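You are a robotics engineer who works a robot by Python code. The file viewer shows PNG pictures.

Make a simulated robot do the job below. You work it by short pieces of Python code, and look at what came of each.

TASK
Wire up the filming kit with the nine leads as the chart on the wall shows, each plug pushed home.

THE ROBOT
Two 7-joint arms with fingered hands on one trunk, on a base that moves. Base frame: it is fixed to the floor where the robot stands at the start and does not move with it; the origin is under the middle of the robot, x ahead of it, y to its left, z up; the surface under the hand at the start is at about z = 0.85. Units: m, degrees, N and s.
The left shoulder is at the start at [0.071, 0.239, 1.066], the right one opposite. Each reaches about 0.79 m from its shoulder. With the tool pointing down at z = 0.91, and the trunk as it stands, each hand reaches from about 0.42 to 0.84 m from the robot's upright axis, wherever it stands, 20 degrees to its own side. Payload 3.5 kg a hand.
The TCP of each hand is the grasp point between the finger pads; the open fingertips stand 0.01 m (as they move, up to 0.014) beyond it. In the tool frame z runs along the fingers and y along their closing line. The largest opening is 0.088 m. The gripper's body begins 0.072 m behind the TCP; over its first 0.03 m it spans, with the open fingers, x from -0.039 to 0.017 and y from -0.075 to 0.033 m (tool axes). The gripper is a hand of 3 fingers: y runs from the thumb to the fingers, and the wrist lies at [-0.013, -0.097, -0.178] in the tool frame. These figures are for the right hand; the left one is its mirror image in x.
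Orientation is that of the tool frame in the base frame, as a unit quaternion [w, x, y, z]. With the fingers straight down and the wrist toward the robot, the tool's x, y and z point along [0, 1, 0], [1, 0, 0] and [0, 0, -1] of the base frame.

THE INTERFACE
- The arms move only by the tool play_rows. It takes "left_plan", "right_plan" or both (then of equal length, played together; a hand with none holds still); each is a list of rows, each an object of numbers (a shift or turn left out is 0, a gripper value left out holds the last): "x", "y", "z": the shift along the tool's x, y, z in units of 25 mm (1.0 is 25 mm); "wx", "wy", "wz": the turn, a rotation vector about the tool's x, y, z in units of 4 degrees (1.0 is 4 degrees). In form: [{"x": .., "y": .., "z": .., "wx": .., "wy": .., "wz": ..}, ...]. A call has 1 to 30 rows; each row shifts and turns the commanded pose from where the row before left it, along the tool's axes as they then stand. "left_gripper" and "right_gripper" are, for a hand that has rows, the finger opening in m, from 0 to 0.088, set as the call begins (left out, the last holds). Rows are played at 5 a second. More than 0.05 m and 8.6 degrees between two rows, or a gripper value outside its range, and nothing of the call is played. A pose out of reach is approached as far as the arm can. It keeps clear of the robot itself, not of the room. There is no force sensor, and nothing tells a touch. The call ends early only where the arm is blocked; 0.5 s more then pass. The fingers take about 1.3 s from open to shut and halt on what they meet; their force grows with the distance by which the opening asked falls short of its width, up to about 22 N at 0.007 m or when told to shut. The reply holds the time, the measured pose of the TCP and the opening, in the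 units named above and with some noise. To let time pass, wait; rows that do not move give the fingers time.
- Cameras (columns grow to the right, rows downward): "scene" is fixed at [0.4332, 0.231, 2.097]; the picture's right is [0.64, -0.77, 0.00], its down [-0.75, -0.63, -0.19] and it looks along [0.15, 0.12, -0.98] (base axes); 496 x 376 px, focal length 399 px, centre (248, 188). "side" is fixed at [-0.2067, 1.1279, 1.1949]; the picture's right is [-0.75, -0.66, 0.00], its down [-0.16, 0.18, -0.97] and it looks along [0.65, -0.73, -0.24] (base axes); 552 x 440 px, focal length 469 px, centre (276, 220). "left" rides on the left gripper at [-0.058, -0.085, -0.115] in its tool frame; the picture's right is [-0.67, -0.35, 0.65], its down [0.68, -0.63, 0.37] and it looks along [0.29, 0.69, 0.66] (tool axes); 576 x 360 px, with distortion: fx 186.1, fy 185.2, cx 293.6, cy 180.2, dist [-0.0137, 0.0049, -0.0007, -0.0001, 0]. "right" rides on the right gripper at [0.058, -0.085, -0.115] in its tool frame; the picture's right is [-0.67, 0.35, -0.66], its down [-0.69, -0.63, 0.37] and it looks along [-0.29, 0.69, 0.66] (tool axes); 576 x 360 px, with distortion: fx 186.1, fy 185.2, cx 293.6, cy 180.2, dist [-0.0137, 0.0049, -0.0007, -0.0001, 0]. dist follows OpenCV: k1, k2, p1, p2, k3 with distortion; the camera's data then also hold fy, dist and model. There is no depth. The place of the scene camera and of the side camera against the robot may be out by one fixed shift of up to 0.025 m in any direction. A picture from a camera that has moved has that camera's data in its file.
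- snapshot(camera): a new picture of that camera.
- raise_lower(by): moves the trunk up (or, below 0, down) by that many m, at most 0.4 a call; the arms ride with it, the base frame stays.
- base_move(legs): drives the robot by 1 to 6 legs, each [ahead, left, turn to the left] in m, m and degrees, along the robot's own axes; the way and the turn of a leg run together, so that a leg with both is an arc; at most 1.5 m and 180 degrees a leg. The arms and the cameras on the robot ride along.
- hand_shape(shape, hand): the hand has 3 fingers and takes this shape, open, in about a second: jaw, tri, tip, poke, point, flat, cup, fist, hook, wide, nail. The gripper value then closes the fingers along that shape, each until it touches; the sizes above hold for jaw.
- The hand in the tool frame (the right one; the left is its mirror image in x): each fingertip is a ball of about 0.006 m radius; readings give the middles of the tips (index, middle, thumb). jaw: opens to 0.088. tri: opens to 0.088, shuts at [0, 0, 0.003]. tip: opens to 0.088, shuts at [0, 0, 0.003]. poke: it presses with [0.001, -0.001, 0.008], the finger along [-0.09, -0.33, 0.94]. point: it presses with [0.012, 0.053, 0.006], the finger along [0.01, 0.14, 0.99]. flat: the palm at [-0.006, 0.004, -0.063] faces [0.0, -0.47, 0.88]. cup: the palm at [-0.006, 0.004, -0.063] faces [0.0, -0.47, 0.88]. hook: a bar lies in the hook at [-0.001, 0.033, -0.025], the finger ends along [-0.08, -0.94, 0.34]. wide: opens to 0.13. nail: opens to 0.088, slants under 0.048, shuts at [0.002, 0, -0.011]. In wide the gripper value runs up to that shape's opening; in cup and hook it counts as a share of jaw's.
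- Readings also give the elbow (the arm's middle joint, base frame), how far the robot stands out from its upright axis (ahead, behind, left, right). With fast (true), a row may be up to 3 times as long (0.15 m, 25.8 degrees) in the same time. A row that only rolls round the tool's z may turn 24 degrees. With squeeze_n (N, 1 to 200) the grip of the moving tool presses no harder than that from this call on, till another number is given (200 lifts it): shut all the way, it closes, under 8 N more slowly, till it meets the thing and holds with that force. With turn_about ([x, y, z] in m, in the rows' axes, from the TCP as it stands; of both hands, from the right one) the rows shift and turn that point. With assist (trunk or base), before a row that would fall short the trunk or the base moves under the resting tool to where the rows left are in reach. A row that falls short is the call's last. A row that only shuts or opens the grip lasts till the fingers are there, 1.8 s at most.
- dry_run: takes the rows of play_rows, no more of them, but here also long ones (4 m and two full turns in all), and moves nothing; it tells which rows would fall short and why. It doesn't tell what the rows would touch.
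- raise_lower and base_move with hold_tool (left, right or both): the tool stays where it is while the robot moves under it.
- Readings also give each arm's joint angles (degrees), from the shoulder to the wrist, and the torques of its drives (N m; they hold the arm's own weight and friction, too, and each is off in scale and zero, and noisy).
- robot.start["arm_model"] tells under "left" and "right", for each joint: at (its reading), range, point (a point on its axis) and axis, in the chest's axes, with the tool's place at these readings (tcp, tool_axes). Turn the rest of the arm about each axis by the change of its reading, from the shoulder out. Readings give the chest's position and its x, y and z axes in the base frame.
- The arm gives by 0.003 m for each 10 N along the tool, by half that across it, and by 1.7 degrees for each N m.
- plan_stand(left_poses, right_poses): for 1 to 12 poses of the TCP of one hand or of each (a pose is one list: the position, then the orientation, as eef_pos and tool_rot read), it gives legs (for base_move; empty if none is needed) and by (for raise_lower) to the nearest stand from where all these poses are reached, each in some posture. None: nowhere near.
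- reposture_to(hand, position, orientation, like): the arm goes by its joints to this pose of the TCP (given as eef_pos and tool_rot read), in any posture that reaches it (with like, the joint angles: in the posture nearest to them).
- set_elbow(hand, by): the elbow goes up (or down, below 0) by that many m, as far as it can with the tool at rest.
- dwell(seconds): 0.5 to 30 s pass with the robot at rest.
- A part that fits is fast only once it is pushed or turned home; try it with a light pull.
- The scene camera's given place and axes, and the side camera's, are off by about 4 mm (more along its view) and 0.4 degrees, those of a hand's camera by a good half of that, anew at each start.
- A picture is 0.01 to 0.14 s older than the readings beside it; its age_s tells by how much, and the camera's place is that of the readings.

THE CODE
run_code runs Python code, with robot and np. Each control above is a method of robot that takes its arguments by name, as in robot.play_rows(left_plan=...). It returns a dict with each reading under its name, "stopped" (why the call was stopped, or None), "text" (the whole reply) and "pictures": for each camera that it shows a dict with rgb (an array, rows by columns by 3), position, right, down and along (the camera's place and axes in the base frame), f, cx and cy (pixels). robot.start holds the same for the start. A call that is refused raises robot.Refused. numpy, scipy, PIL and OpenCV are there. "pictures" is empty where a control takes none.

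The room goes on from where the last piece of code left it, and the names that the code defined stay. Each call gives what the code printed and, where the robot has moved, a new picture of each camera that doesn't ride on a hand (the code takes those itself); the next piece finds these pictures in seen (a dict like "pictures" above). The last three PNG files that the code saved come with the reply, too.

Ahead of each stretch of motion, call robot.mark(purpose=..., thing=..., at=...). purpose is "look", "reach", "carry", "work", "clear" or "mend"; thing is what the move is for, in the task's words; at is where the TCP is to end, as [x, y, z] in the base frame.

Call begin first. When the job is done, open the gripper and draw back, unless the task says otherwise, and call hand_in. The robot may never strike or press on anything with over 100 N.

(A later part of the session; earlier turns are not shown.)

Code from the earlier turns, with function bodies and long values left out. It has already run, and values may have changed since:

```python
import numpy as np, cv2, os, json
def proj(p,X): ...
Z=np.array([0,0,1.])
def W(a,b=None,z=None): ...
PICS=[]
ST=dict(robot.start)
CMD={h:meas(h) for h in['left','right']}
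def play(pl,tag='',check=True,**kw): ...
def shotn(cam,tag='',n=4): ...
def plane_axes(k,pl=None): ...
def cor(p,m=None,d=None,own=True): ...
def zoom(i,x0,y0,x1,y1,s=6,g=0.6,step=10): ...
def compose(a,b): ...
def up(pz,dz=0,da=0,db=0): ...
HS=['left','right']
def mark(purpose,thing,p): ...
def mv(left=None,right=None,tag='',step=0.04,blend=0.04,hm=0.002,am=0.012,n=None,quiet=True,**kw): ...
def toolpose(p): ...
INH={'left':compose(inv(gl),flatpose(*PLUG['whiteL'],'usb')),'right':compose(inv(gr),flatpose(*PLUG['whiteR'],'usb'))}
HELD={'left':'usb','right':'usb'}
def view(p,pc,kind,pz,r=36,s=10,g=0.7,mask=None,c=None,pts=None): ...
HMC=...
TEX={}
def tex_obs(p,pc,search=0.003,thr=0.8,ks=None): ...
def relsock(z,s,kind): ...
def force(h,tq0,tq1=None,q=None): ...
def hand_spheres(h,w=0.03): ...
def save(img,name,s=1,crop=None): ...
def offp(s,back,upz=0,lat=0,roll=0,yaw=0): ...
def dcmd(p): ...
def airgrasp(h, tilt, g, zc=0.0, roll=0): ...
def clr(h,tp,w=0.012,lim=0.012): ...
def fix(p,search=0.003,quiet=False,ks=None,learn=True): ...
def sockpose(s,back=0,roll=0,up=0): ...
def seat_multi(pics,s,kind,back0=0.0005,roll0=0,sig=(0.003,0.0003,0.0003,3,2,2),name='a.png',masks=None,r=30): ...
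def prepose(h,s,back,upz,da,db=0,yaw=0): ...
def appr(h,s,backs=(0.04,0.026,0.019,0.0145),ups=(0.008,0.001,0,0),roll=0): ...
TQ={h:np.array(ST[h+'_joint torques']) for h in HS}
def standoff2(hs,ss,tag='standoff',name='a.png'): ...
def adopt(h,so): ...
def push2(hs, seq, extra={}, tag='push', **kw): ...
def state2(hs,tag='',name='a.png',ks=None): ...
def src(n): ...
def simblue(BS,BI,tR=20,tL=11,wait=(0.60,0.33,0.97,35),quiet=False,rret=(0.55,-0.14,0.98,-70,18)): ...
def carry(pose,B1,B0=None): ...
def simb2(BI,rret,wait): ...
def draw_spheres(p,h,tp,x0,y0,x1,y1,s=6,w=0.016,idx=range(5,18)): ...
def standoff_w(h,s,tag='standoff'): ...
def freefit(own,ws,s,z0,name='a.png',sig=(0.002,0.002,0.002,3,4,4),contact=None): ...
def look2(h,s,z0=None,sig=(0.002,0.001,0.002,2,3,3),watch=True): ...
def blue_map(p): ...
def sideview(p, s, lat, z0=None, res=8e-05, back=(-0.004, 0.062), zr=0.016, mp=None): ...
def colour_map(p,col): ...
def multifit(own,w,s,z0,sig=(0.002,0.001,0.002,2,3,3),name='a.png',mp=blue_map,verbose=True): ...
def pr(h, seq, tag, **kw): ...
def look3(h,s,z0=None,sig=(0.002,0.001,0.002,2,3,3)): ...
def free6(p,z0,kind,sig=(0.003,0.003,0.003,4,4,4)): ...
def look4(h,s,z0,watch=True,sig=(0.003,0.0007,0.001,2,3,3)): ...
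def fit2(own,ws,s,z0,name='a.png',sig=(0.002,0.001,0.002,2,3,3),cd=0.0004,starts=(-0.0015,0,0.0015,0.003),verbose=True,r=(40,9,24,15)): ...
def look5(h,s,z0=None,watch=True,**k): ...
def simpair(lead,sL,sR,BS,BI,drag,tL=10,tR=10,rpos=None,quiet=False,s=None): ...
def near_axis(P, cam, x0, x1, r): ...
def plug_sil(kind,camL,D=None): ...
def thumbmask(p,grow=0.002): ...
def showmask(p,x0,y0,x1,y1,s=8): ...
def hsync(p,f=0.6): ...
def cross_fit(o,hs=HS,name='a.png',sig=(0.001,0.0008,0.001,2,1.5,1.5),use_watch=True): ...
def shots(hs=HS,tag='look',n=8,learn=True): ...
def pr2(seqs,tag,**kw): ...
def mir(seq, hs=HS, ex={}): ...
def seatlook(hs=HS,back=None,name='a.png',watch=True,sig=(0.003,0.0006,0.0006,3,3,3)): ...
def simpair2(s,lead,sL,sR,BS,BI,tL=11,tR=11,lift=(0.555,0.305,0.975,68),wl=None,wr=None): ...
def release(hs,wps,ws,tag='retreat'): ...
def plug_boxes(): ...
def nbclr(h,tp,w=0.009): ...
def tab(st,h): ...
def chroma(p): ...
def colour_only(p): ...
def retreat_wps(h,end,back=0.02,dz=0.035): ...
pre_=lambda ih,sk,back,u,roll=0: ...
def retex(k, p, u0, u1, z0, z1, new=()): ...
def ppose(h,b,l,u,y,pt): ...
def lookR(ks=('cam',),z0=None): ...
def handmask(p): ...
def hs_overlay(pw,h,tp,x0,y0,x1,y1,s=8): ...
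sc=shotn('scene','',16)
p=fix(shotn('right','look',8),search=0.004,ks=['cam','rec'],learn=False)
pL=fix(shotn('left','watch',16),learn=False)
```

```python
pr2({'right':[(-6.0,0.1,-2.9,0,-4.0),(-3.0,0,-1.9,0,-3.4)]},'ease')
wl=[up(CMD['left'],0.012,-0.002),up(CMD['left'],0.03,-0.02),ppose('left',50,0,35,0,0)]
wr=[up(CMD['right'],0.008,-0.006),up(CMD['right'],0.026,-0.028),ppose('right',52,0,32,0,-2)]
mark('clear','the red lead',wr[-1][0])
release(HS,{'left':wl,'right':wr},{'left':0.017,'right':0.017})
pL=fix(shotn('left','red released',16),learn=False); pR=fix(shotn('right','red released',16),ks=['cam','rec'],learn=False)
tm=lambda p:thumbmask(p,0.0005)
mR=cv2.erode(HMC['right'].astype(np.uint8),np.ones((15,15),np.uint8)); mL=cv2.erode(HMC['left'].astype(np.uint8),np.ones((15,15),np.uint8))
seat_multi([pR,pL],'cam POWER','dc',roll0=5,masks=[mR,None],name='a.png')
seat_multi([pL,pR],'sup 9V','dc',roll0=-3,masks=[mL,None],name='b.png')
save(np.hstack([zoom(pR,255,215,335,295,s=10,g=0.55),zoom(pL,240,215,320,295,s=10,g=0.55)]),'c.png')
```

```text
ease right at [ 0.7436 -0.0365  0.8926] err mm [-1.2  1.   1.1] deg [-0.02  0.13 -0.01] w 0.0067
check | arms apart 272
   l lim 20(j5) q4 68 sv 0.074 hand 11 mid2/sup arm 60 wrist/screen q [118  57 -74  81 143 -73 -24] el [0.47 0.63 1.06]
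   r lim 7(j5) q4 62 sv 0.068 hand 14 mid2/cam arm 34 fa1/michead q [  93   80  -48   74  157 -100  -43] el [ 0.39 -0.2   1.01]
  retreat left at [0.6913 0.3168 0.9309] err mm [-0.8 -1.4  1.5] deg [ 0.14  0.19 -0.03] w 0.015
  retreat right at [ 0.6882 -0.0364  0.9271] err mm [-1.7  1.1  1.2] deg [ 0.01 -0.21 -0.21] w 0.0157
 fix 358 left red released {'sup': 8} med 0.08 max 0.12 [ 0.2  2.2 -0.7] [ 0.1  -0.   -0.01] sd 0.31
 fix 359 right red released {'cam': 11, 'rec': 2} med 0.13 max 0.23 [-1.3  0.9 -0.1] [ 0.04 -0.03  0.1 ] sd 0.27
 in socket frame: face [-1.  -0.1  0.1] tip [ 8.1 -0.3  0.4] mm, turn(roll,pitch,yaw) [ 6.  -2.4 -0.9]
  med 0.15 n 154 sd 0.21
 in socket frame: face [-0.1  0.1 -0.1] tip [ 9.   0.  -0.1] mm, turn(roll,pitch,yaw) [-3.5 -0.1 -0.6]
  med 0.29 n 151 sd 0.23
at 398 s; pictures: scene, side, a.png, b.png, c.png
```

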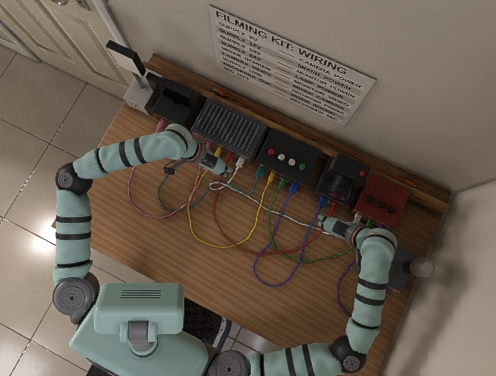

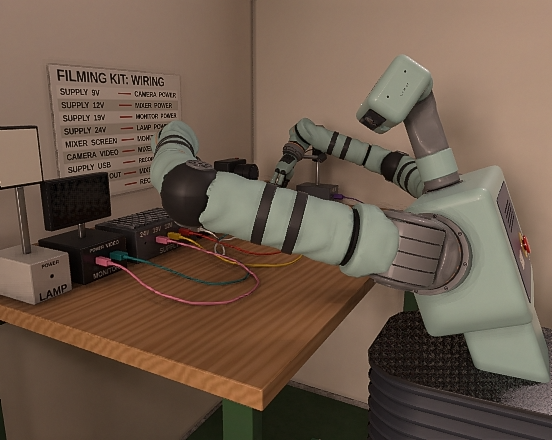

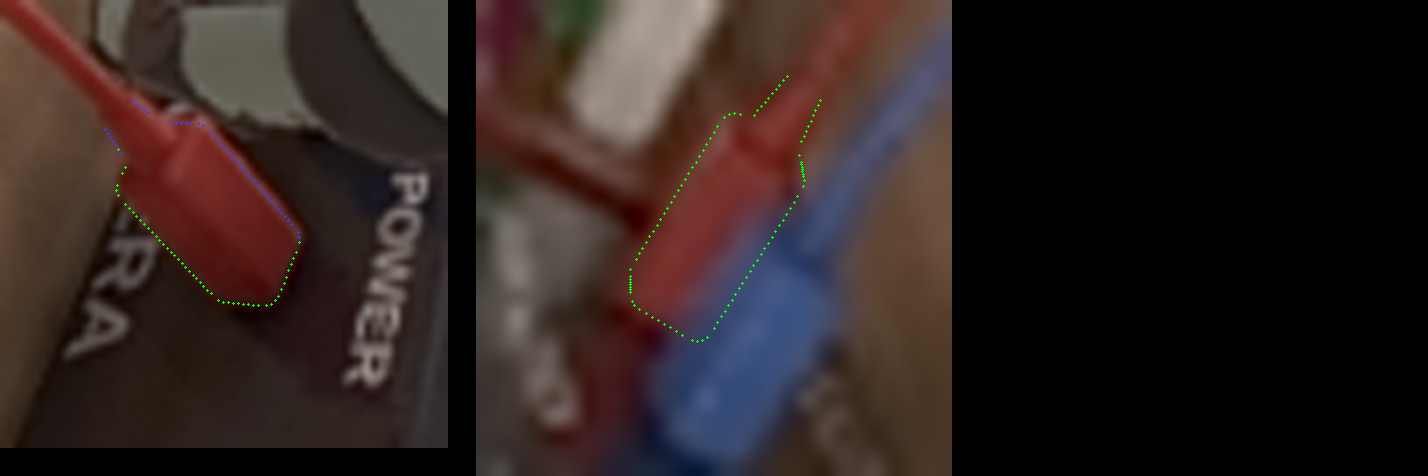

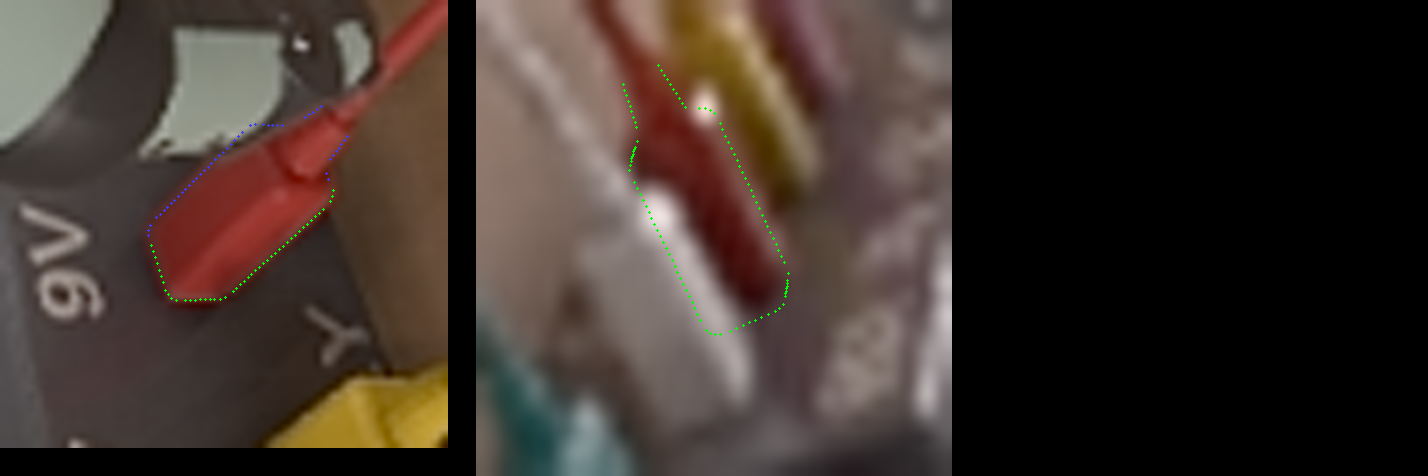

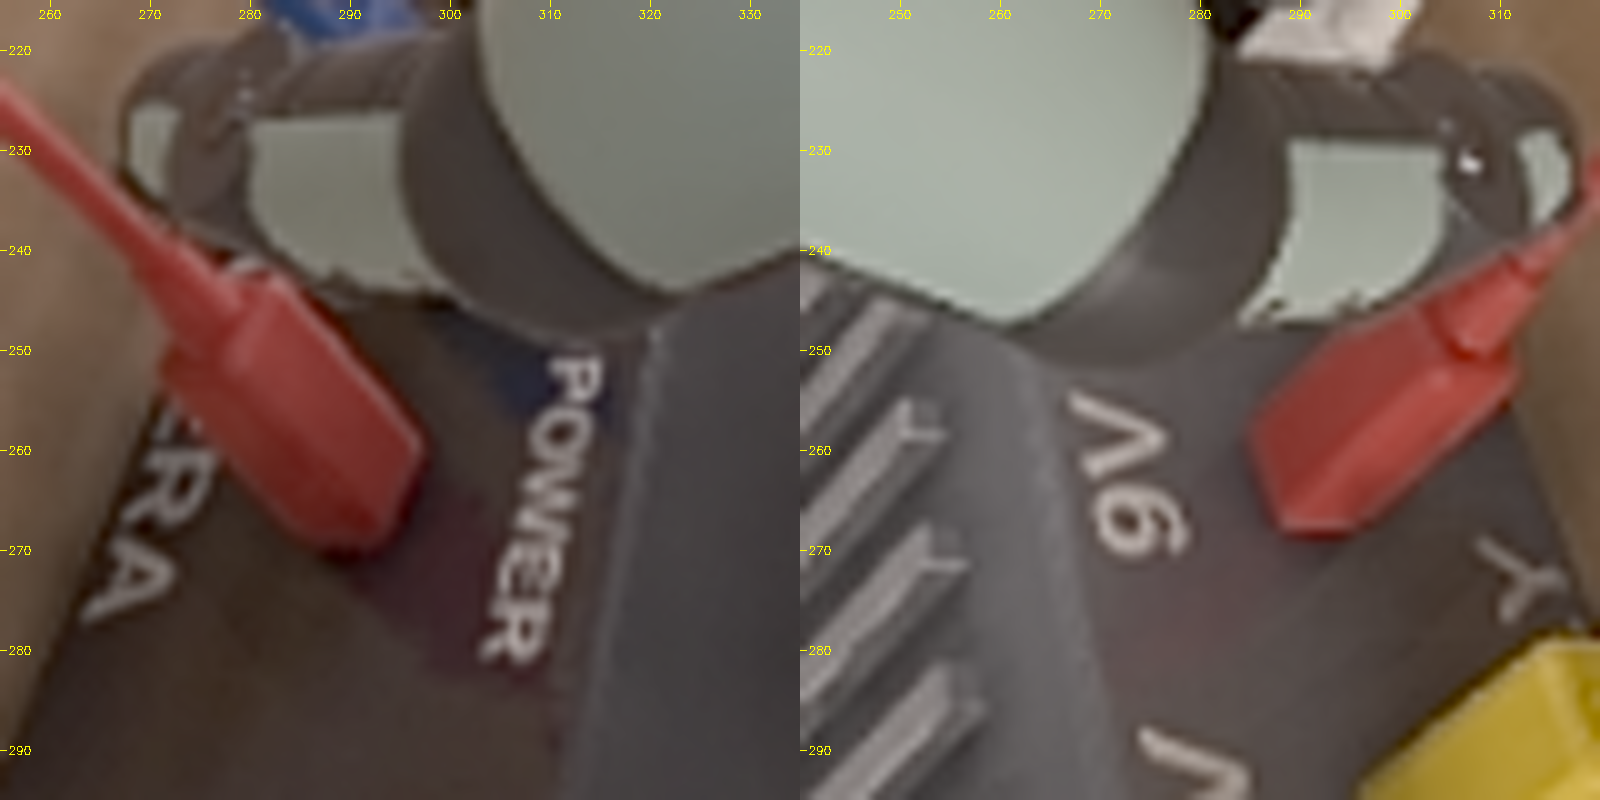

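```python
mR=np.zeros((360,576),np.uint8); cv2.fillPoly(mR,[np.array([(262,200),(262,234),(270,238),(281,240),(286,246),(310,250),(330,250),(330,200)],np.int32)],1)
mL=np.zeros((360,576),np.uint8); cv2.fillPoly(mL,[np.array([(270,200),(270,252),(284,250),(296,249),(304,246),(311,241),(320,236),(320,200)],np.int32)],1)
for b0 in(0.0,0.002):
    seat_multi([pR],'cam POWER','dc',back0=b0,roll0=5,masks=[mR],name='a.png',sig=(0.003,0.0002,0.0002,3,3,3))
    seat_multi([pL],'sup 9V','dc',back0=b0,roll0=-3,masks=[mL],name='b.png',sig=(0.003,0.0002,0.0002,3,3,3))
print('blue at cam VIDEO, for the panel plane:'); seat_multi([PICS[312]],'cam VIDEO','hdmi',name=None); seat_multi([PICS[338],PICS[289]],'cam VIDEO','hdmi',name=None)
ims=[view(pR,cor(pR),'dc',offp('cam POWER',b_,0,0,5),22,18,g=0.55) for b_ in(0,0.0015)]
save(np.hstack(ims),'c.png')
```

```text
in socket frame: face [-1.1  0.1 -0. ] tip [ 8.  -0.2  0.2] mm, turn(roll,pitch,yaw) [ 2.4 -1.3 -1.3]
  med 0.29 n 90 sd 0.47
 in socket frame: face [ 0.   0.1 -0. ] tip [ 9.1 -0.   0. ] mm, turn(roll,pitch,yaw) [-3.  -0.4 -0.6]
  med 0.07 n 71 sd 0.45
 in socket frame: face [-1.2  0.  -0. ] tip [ 7.9 -0.2  0.2] mm, turn(roll,pitch,yaw) [ 2.3 -1.1 -1.2]
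  med 0.30 n 90 sd 0.48
 in socket frame: face [-0.   0.1 -0. ] tip [ 9.1 -0.   0. ] mm, turn(roll,pitch,yaw) [-3.  -0.2 -0.7]
  med 0.07 n 71 sd 0.45
blue at cam VIDEO, for the panel plane:
 in socket frame: face [-0.8 -0.1  0.1] tip [ 7.7 -0.1  0.2] mm, turn(roll,pitch,yaw) [ 0.6 -0.9 -0.3]
  med 0.11 n 90 sd 0.42
 in socket frame: face [-0.3 -0.   0. ] tip [ 8.2 -0.1  0.3] mm, turn(roll,pitch,yaw) [-1.6 -2.2 -0.1]
  med 0.13 n 172 sd 0.27
at 398 s; pictures: a.png, b.png, c.png
```

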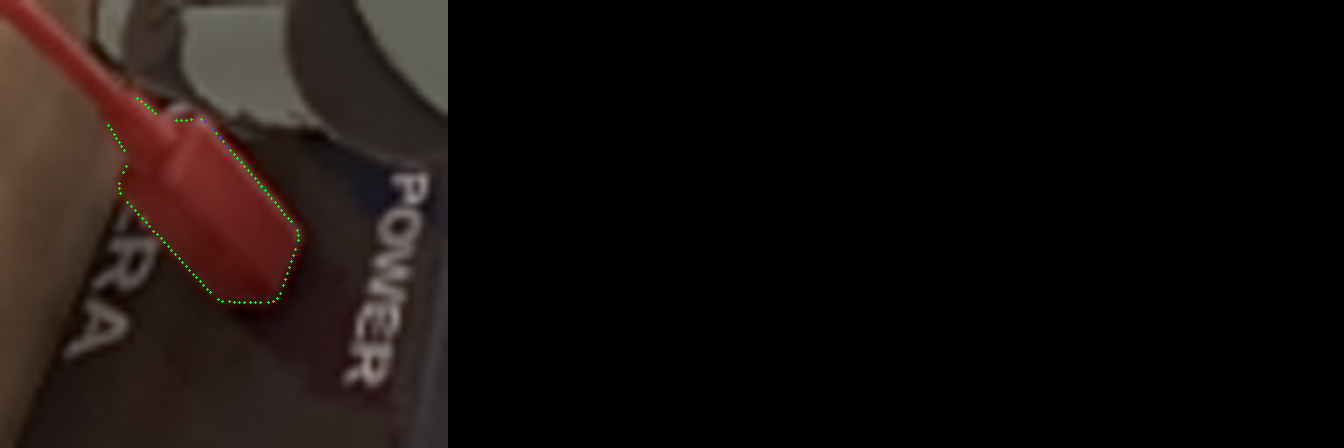

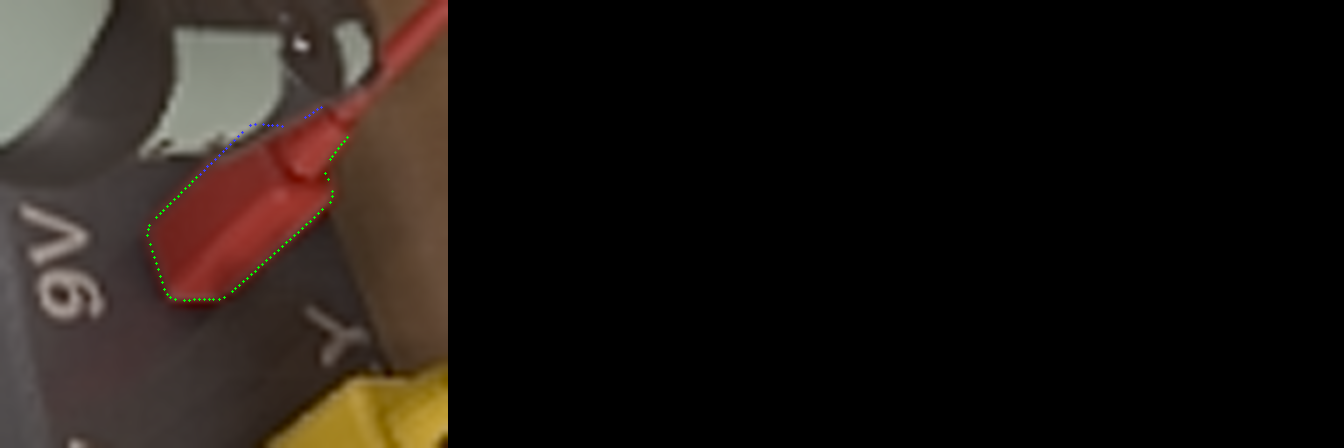

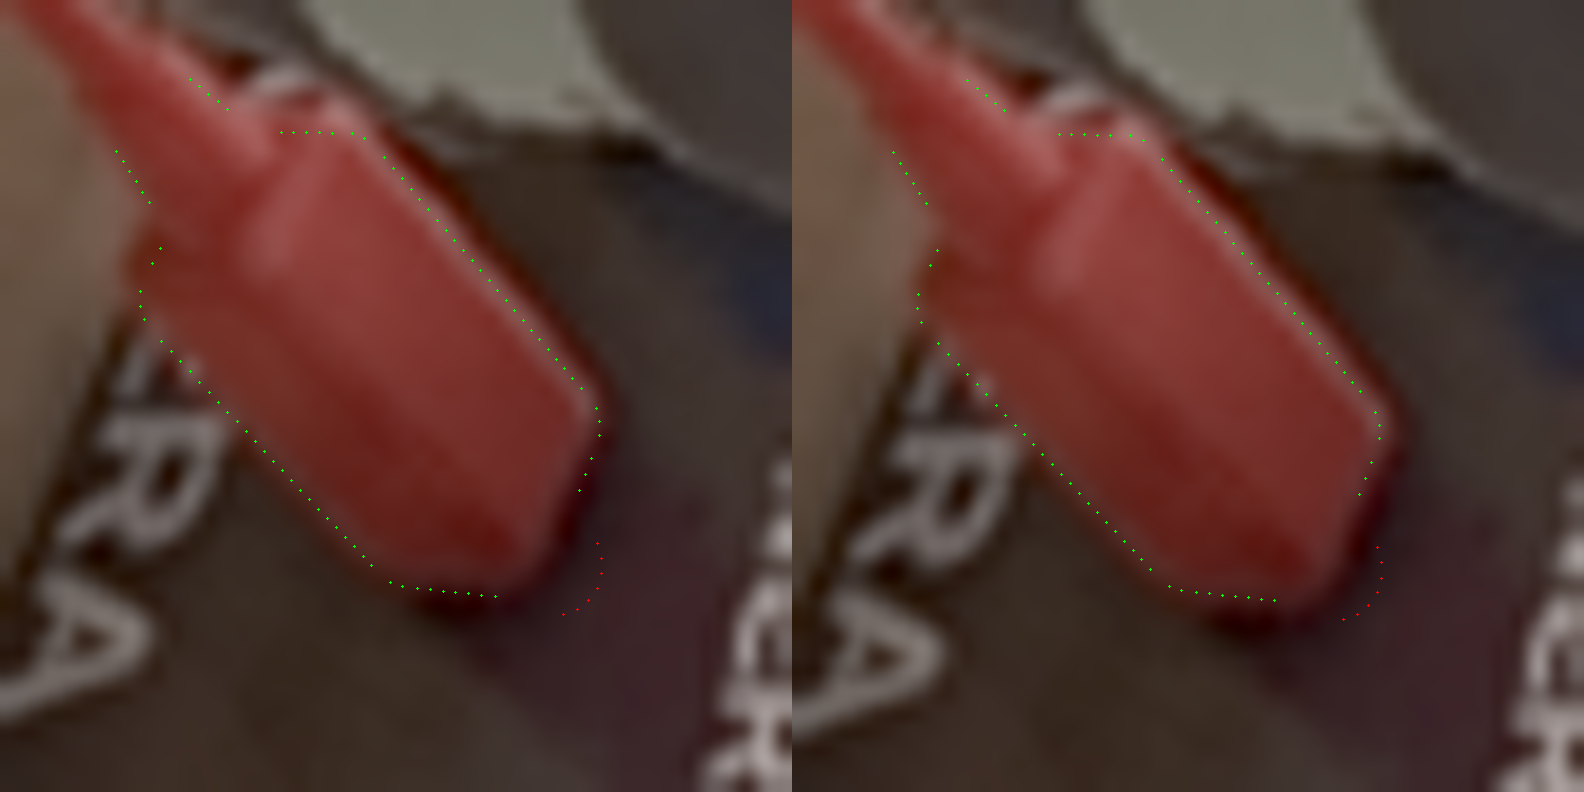

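```python
hsync(pR,0.7)
zp=offp('cam POWER',0.001,0,0,4.5); g2=compose(zp,airgrasp('right',14.5,0.0222,0.0003))
print(clr('right',g2,0.017,0.012),nbclr('right',g2,0.017),nbclr('right',g2,0.008))
mark('mend','grip the red plug at CAMERA POWER farther back and press it home',g2[0])
mv(None,[up(g2,0.022,-0.008),up(g2,0.008,-0.001),g2],'regrip',step=0.02,blend=0.012,hm=0.001)
p=fix(shotn('right','around',8),search=0.004,ks=['cam','rec'],learn=False); dcmd(p); tp=toolpose(p)
print('tips',np.round([(tp[0]+tp[1]@np.array(t)-zp[0])@zp[1]*1000 for t in ST['right_fingertips']],1).tolist())
z=freefit(p,[],'cam POWER',offp('cam POWER',0.0012,0,0,4.5),sig=(0.002,0.0003,0.0003,2,2,2),name='a.png')[0]
```

```text
[('mid', 'cam', 9.0), ('mid2', 'cam', 8.5), ('mid3', 'cam', 9.3), ('kn2', 'lens', 10.6)] (np.float64(0.6), 'idx2', 'cam VIDEO') (np.float64(2.8), 'idx2', 'cam VIDEO')
  regrip right at [ 0.7386 -0.0367  0.8937] err mm [-0.3 -1.2 -1.2] deg [0.14 0.05 0.06] w 0.0157
 fix 360 right around {'cam': 3, 'rec': 2} med 0.04 max 0.05 [-0.6 -0.7  1.5] [ 0.03 -0.    0.01] sd 0.29
 tool minus cmd [-0.45 -1.87 -0.02] [0.15 0.07 0.08]
tips [[-27.4, 12.4, -0.7], [-14.1, 14.2, 2.9], [-21.9, -16.1, 1.2]]
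 in socket frame: face [-2.5  0.3  0.4] tip [6.6 0.5 0.3] mm, turn(roll,pitch,yaw) [4.4 0.7 1.2]
  med 0.16 n 50 sd [0.49 0.24 0.24] [1.8 1.4 1.2] cams differ [0. 0. 0.] tips [[-25.6, 12.7, -1.3], [-12.3, 14.2, 2.4], [-20.7, -15.9, 0.5]]
at 399 s; pictures: scene, side, a.png
```

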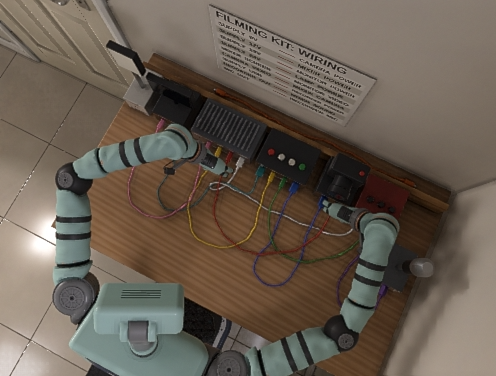

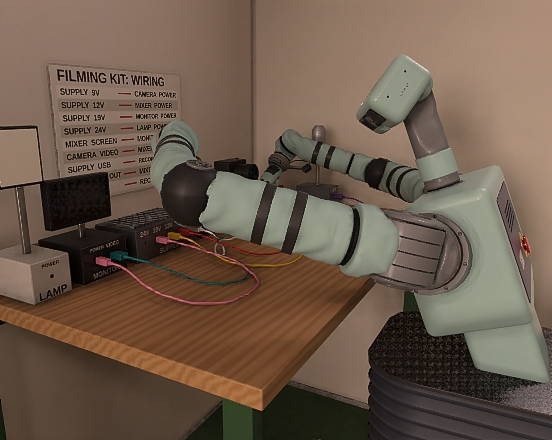

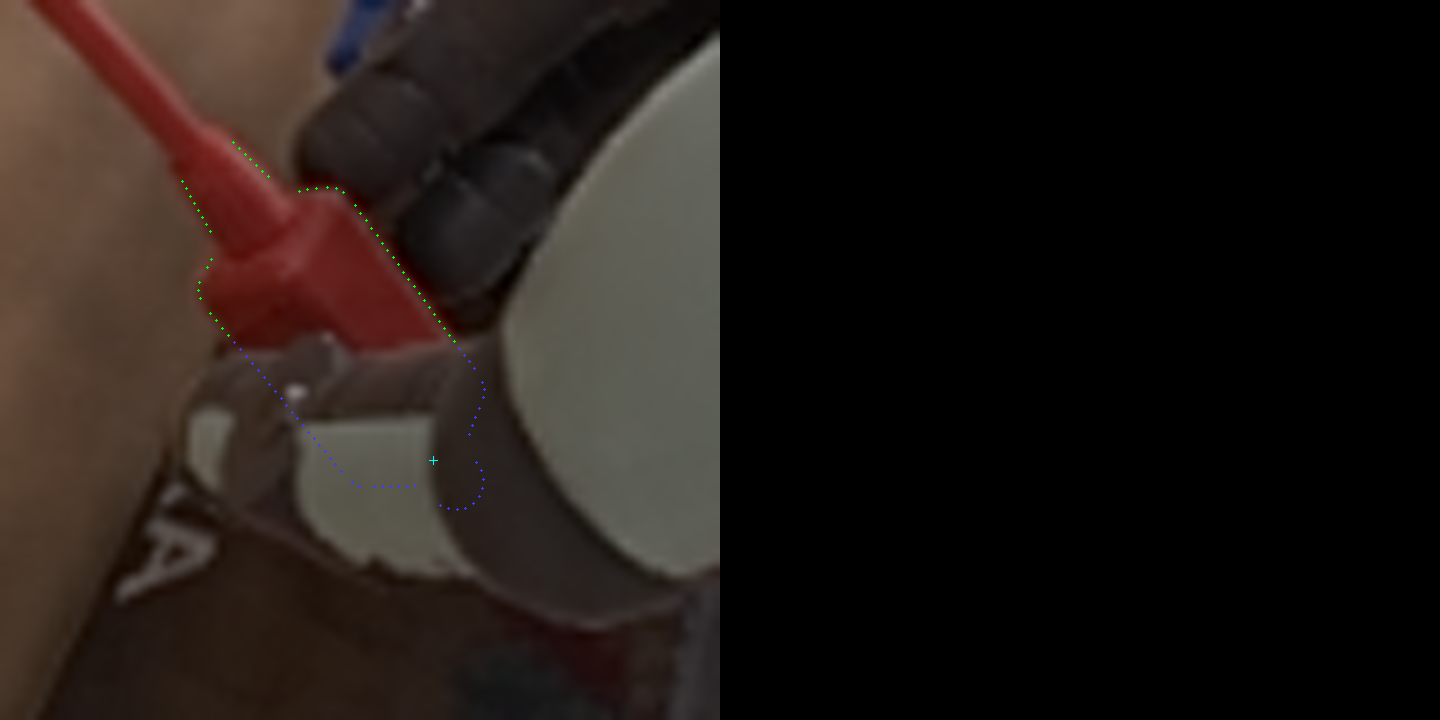

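```python
O,U,N=plane_axes('cam'); tgt=(CMD['right'][0]-N*0.001+U*0.0011-Z*0.0004,CMD['right'][1])
play({'right':[tgt]*4},'close',check=False,squeeze_n=20,right_gripper=0.0); HELD['right']='dc'
TQ['right']=np.array(ST['right_joint torques'])
def look_cam(tag='look',z0=None):
    p=fix(shotn('right',tag,8),search=0.004,ks=['cam','rec'],learn=False); dcmd(p); tp=toolpose(p); sp=sockpose('cam POWER')
    print('force',force('right',TQ['right']),'tcp in socket frame',np.round((tp[0]-sp[0])@sp[1]*1000,1),'tips',np.round([(tp[0]+tp[1]@np.array(t)-sp[0])@sp[1]*1000 for t in ST['right_fingertips']],1).tolist())
    return p,freefit(p,[],'cam POWER',z0 or offp('cam POWER',0.0012,0,0,4.5),sig=(0.002,0.0003,0.0003,2,2,2),name='a.png')[0]
p,z=look_cam('closed')
```

```text
close right at [ 0.7387 -0.0345  0.8935] err mm [ 0.8 -0.1 -1. ] deg [ 0.   -0.06  0.16] w 0.0063
 fix 361 right closed {'cam': 5, 'rec': 2} med 0.06 max 0.07 [-1.2 -0.5  1.7] [0.02 0.01 0.03] sd 0.27
 tool minus cmd [-0.89 -1.89  0.17] [ 0.13 -0.04  0.13]
force [0. 0. 0.] tcp in socket frame [-25.8  -0.5   3. ] tips [[-27.9, 9.5, 0.5], [-17.5, 9.3, 3.8], [-25.3, -9.6, 0.9]]
 in socket frame: face [-2.5  0.3  0.3] tip [6.6 0.1 0. ] mm, turn(roll,pitch,yaw) [ 4.2  1.8 -0.8]
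  med 0.20 n 38 sd [0.52 0.26 0.26] [1.9 1.4 1.3] cams differ [0. 0. 0.] tips [[-25.6, 8.8, -1.3], [-15.3, 9.1, 2.3], [-22.7, -10.2, 0.5]]
at 401 s; pictures: scene, side, a.png
```

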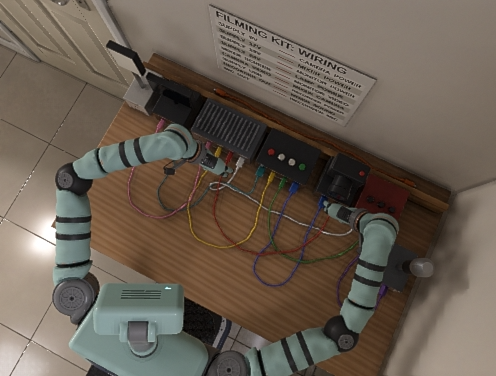

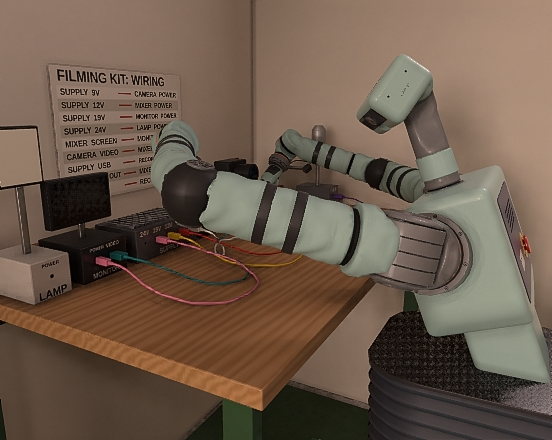

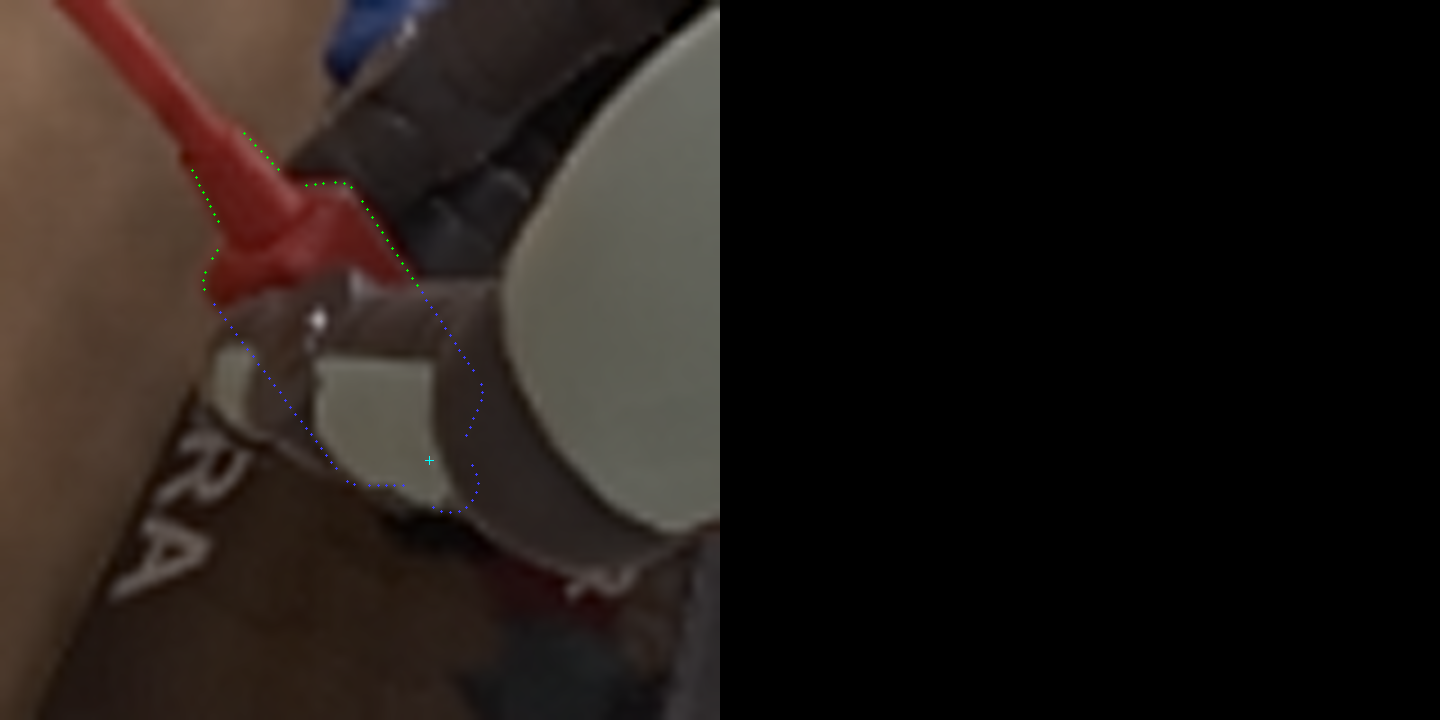

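```python
mark('work','press the red plug home at CAMERA POWER',CMD['right'][0]+N*0.005)
C0_=CMD['right']
play({'right':[(C0_[0]+(N*a+U*l+Z*u)/1000,C0_[1]) for a,l,u in((2.5,-.2,-1.3),(5,-.4,-2.2),(7.3,-.6,-3.0),(9,-.7,-3.6))]},'press')
p,z=look_cam()
```

```text
press right at [ 0.7427 -0.0359  0.8937] err mm [-4.2 -0.8  2.8] deg [-0.12 -0.06  0.27] w 0.0066
 fix 362 right look {'cam': 3, 'rec': 2} med 0.06 max 0.10 [-2.4 -0.5  1.2] [0.05 0.05 0.04] sd 0.28
 tool minus cmd [-3.83 -1.3   2.58] [0.14 0.09 0.17]
force [ 6.2  2.4 -4.4] tcp in socket frame [-19.8  -0.7   1.8] tips [[-22.6, 8.3, -1.2], [-10.5, 8.4, 2.1], [-22.0, -10.4, -2.8]]
 in socket frame: face [-2.5  0.1  0.2] tip [6.6 0.4 0.3] mm, turn(roll,pitch,yaw) [ 4.5 -0.2  1.8]
  med 0.12 n 51 sd [0.47 0.25 0.25] [1.9 1.4 1.2] cams differ [0. 0. 0.] tips [[-19.8, 8.7, -2.0], [-7.7, 8.6, 1.3], [-19.8, -10.1, -2.1]]
at 402 s; pictures: scene, side, a.png
```

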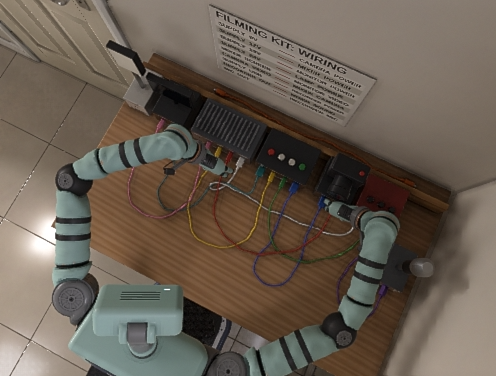

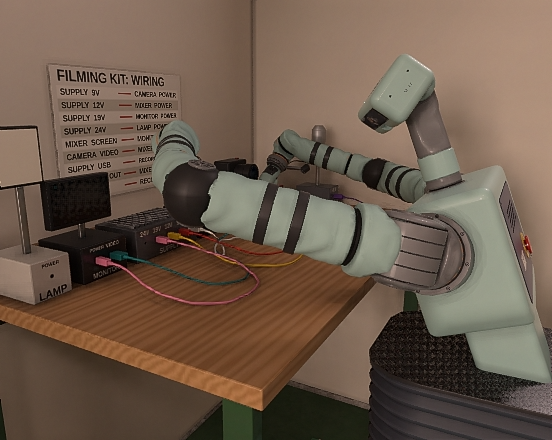

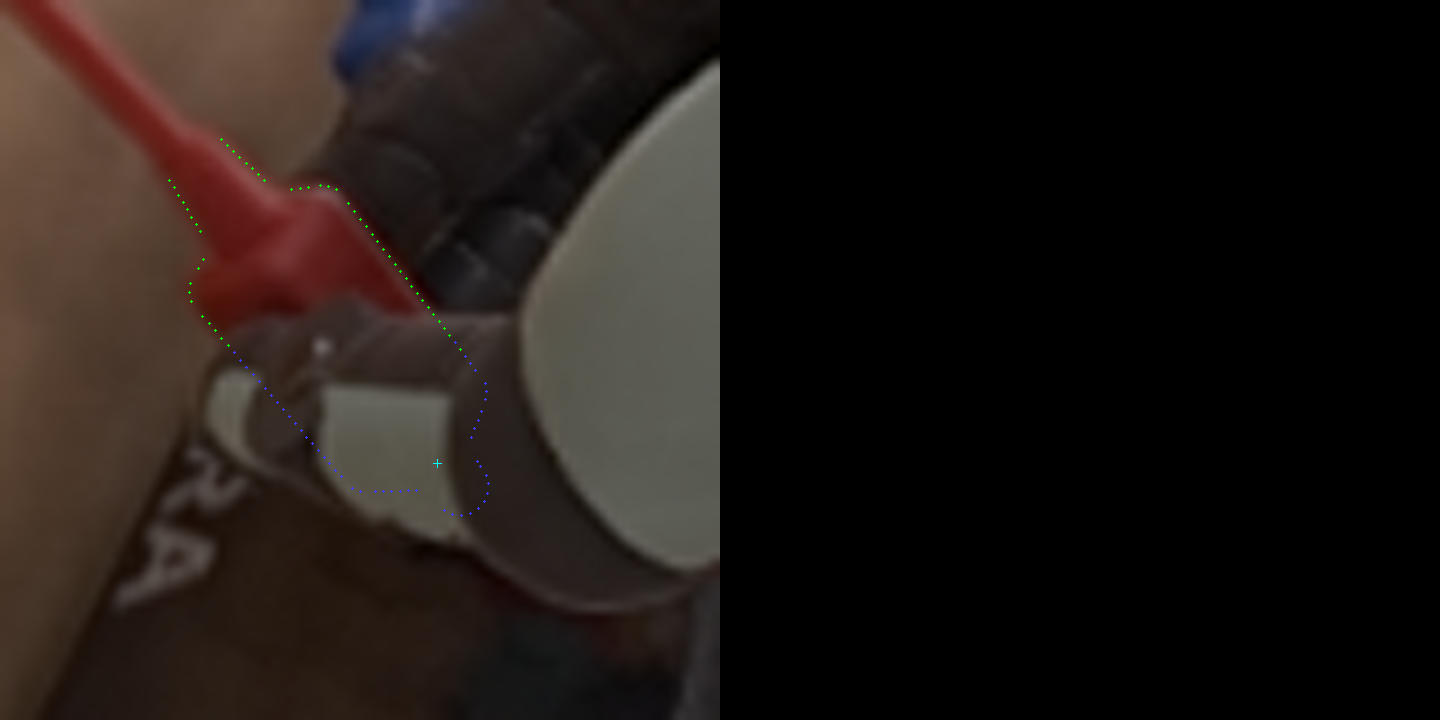

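```python
for i in(340,359):
    q=PICS[i]; fix(q,ks=['cam'],learn=False)
    print(i,[(x[0],round(float(x[4])*1000,2),round(float(x[5])*1000,2)) for x in tex_obs(q,cor(q),0.002,0.6,ks=['cam','rec'])])
# refit with the recorder's lettering taken from the picture made after the presses
TEXREC=TEX['rec'].copy(); retex('rec',PICS[359],0.036,0.056,0.904,0.9215)
for i in(351,354,356,360,361,362):
    q=fix(PICS[i],search=0.004,ks=['cam','rec'],learn=False)
    freefit(q,[],'cam POWER',offp('cam POWER',0.0012,0,0,4.5),sig=(0.002,0.0003,0.0003,2,2,2),name=None)
fix(pR,ks=['cam'],learn=False)
mR2=mR.copy(); mR2[236:247,274:290]=1
seat_multi([pR],'cam POWER','dc',roll0=5,masks=[mR2],name='a.png',sig=(0.003,0.0002,0.0002,3,3,3))
```

```text
fix 340 right red pre {'cam': 13} med 0.05 max 0.18 [-0.3 -0.   0. ] [ 0.02  0.01 -0.  ] sd 0.37
340 [('cam', -0.02, -0.04), ('cam', -0.0, 0.03), ('cam', 0.04, 0.03), ('cam', -0.02, 0.07), ('cam', 0.02, -0.03), ('cam', -0.02, -0.02), ('cam', -0.05, -0.04), ('cam', -0.08, -0.03), ('cam', 0.21, -0.07), ('cam', -0.01, -0.04), ('cam', -0.02, 0.06), ('cam', 0.01, 0.01), ('cam', -0.04, 0.05), ('rec', -0.04, 0.01), ('rec', -0.01, -0.01)]
 fix 359 right red released {'cam': 11} med 0.04 max 0.07 [-0.4  1.7 -0.9] [ 0.02 -0.01  0.04] sd 0.39
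359 [('cam', -0.03, 0.03), ('cam', -0.02, 0.02), ('cam', -0.01, 0.08), ('cam', -0.02, -0.04), ('cam', -0.0, 0.02), ('cam', 0.06, -0.09), ('cam', 0.04, -0.11), ('cam', -0.02, 0.04), ('cam', -0.0, 0.01), ('cam', 0.04, -0.04), ('cam', -0.03, -0.01), ('rec', 0.52, -0.35), ('rec', 0.53, -0.38)]
 fix 351 right look {'cam': 4, 'rec': 2} med 0.04 max 0.08 [-1.3 -0.4  0.6] [0.03 0.02 0.02] sd 0.28
 in socket frame: face [-1.7  0.1  0.2] tip [7.4 0.5 0.3] mm, turn(roll,pitch,yaw) [ 4.3 -0.7  2.6]
  med 0.12 n 54 sd [0.44 0.24 0.24] [1.9 1.3 1.2] cams differ [0. 0. 0.] tips [[-20.3, 9.4, -2.4], [-5.1, 8.4, 0.3], [-17.9, -10.4, -1.8]]
 fix 354 right look {'cam': 3, 'rec': 2} med 0.02 max 0.06 [-0.3 -0.4  0.2] [-0.01 -0.    0.01] sd 0.28
 in socket frame: face [-1.8  0.   0.1] tip [7.3 0.4 0.3] mm, turn(roll,pitch,yaw) [ 4.1 -0.7  2.5]
  med 0.18 n 49 sd [0.47 0.25 0.24] [1.9 1.4 1.2] cams differ [0. 0. 0.] tips [[-24.5, 10.6, -2.8], [-10.0, 10.4, -0.7], [-19.3, -12.5, -1.3]]
 fix 356 right look {'cam': 4, 'rec': 2} med 0.03 max 0.07 [0.2 1.4 1.6] [ 0.04 -0.02  0.03] sd 0.27
 in socket frame: face [-2.3  0.2  0.3] tip [6.8 0.3 0.2] mm, turn(roll,pitch,yaw) [4.3 0.8 0.4]
  med 0.14 n 55 sd [0.44 0.24 0.24] [1.9 1.3 1.2] cams differ [0. 0. 0.] tips [[-15.6, 8.9, -3.5], [-4.2, 9.9, -0.9], [-17.9, -9.8, -3.2]]
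 fix 360 right around {'cam': 3, 'rec': 2} med 0.01 max 0.05 [ 0.1 -0.   0.7] [ 0.   -0.02  0.01] sd 0.28
 in socket frame: face [-2.2  0.2  0.3] tip [6.9 0.4 0.2] mm, turn(roll,pitch,yaw) [4.5 0.4 1.1]
  med 0.13 n 50 sd [0.48 0.24 0.24] [1.8 1.4 1.1] cams differ [0. 0. 0.] tips [[-25.2, 13.3, -2.0], [-11.9, 14.9, 1.6], [-20.2, -15.3, -0.1]]
 fix 361 right closed {'cam': 4, 'rec': 2} med 0.03 max 0.06 [-0.4  0.3  0.8] [-0.01 -0.    0.03] sd 0.27
 in socket frame: face [-2.3  0.2  0.3] tip [6.9 0.1 0. ] mm, turn(roll,pitch,yaw) [ 4.2  1.6 -0.7]
  med 0.17 n 38 sd [0.51 0.26 0.26] [1.9 1.4 1.2] cams differ [0. 0. 0.] tips [[-25.0, 9.5, -2.1], [-14.7, 9.7, 1.5], [-22.1, -9.5, -0.2]]
 fix 362 right look {'cam': 3, 'rec': 2} med 0.04 max 0.06 [-1.7  0.2  0.4] [0.01 0.03 0.04] sd 0.28
 in socket frame: face [-2.3  0.1  0.1] tip [6.9 0.4 0.2] mm, turn(roll,pitch,yaw) [ 4.6 -0.5  1.7]
  med 0.10 n 51 sd [0.46 0.24 0.25] [1.9 1.4 1.2] cams differ [0. 0. 0.] tips [[-19.4, 9.3, -2.8], [-7.3, 9.2, 0.5], [-19.3, -9.5, -2.8]]
 fix 359 right red released {'cam': 11} med 0.04 max 0.07 [-0.4  1.7 -0.9] [ 0.02 -0.01  0.04] sd 0.39
 in socket frame: face [-1.4 -0.   0.1] tip [ 7.7 -0.   0.1] mm, turn(roll,pitch,yaw) [ 3.3  0.  -0.1]
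  med 0.19 n 79 sd 0.49
at 402 s; pictures: a.png
```

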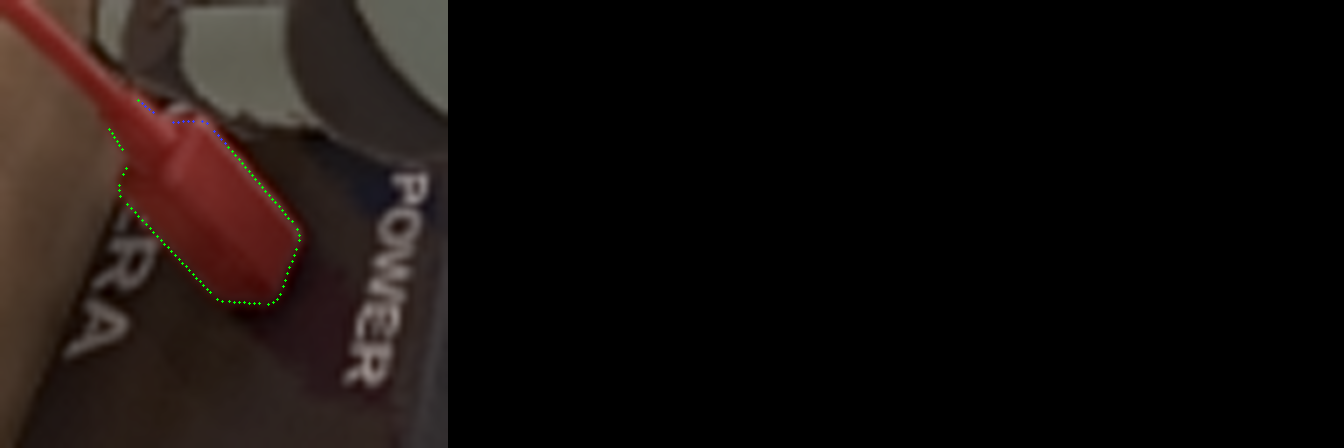

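```python
Cu=(C0_[0]+(N*5.0+U*0-Z*1.6)/1000,C0_[1])      # about unloaded at the present finger position
mark('mend','put the thumb behind the red plug at CAMERA POWER',C0_[0]-N*0.0112)
play({'right':[Cu]},'ease')
HELD['right']=None
Cb=(C0_[0]+(N*-11.2+U*0.2-Z*0.6)/1000,C0_[1])
play({'right':[Cu,(Cu[0]*0.6+Cb[0]*0.4+Z*0.0003,Cu[1]),Cb]},'slide back',right_gripper=0.016,squeeze_n=8)
TQ['right']=np.array(ST['right_joint torques'])
p,z=look_cam('behind',offp('cam POWER',0.002,0,0,4.5))
```

```text
ease right at [ 0.7424 -0.0356  0.891 ] err mm [-0.5 -1.2 -1.9] deg [ 0.11 -0.07  0.17] w 0.0059
  slide back right at [ 0.7271 -0.0339  0.8943] err mm [0.4 0.3 0.4] deg [ 0.1  -0.2   0.18] w 0.0176
 fix 363 right behind {'rec': 2} med 0.06 max 0.07 [0.2 0.8 0.8] [ 0.02 -0.02  0.01] sd 0.74
 tool minus cmd [ 0.79  0.22 -0.6 ] [-0.03 -0.01  0.01]
force [0. 0. 0.] tcp in socket frame [-35.4   1.8   1.6] tips [[-40.3, 15.0, -2.2], [-24.8, 16.3, 2.8], [-34.2, -14.9, -2.4]]
 in socket frame: face [-2.1 -0.1 -0. ] tip [7.  0.3 0.2] mm, turn(roll,pitch,yaw) [ 4.5 -1.5  2.2]
  med 0.08 n 26 sd [0.63 0.28 0.28] [2.  1.5 1.2] cams differ [0. 0. 0.] tips [[-37.7, 16.3, -2.4], [-22.0, 17.4, 2.1], [-32.7, -13.7, -0.4]]
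at 405 s; pictures: scene, side, a.png
```

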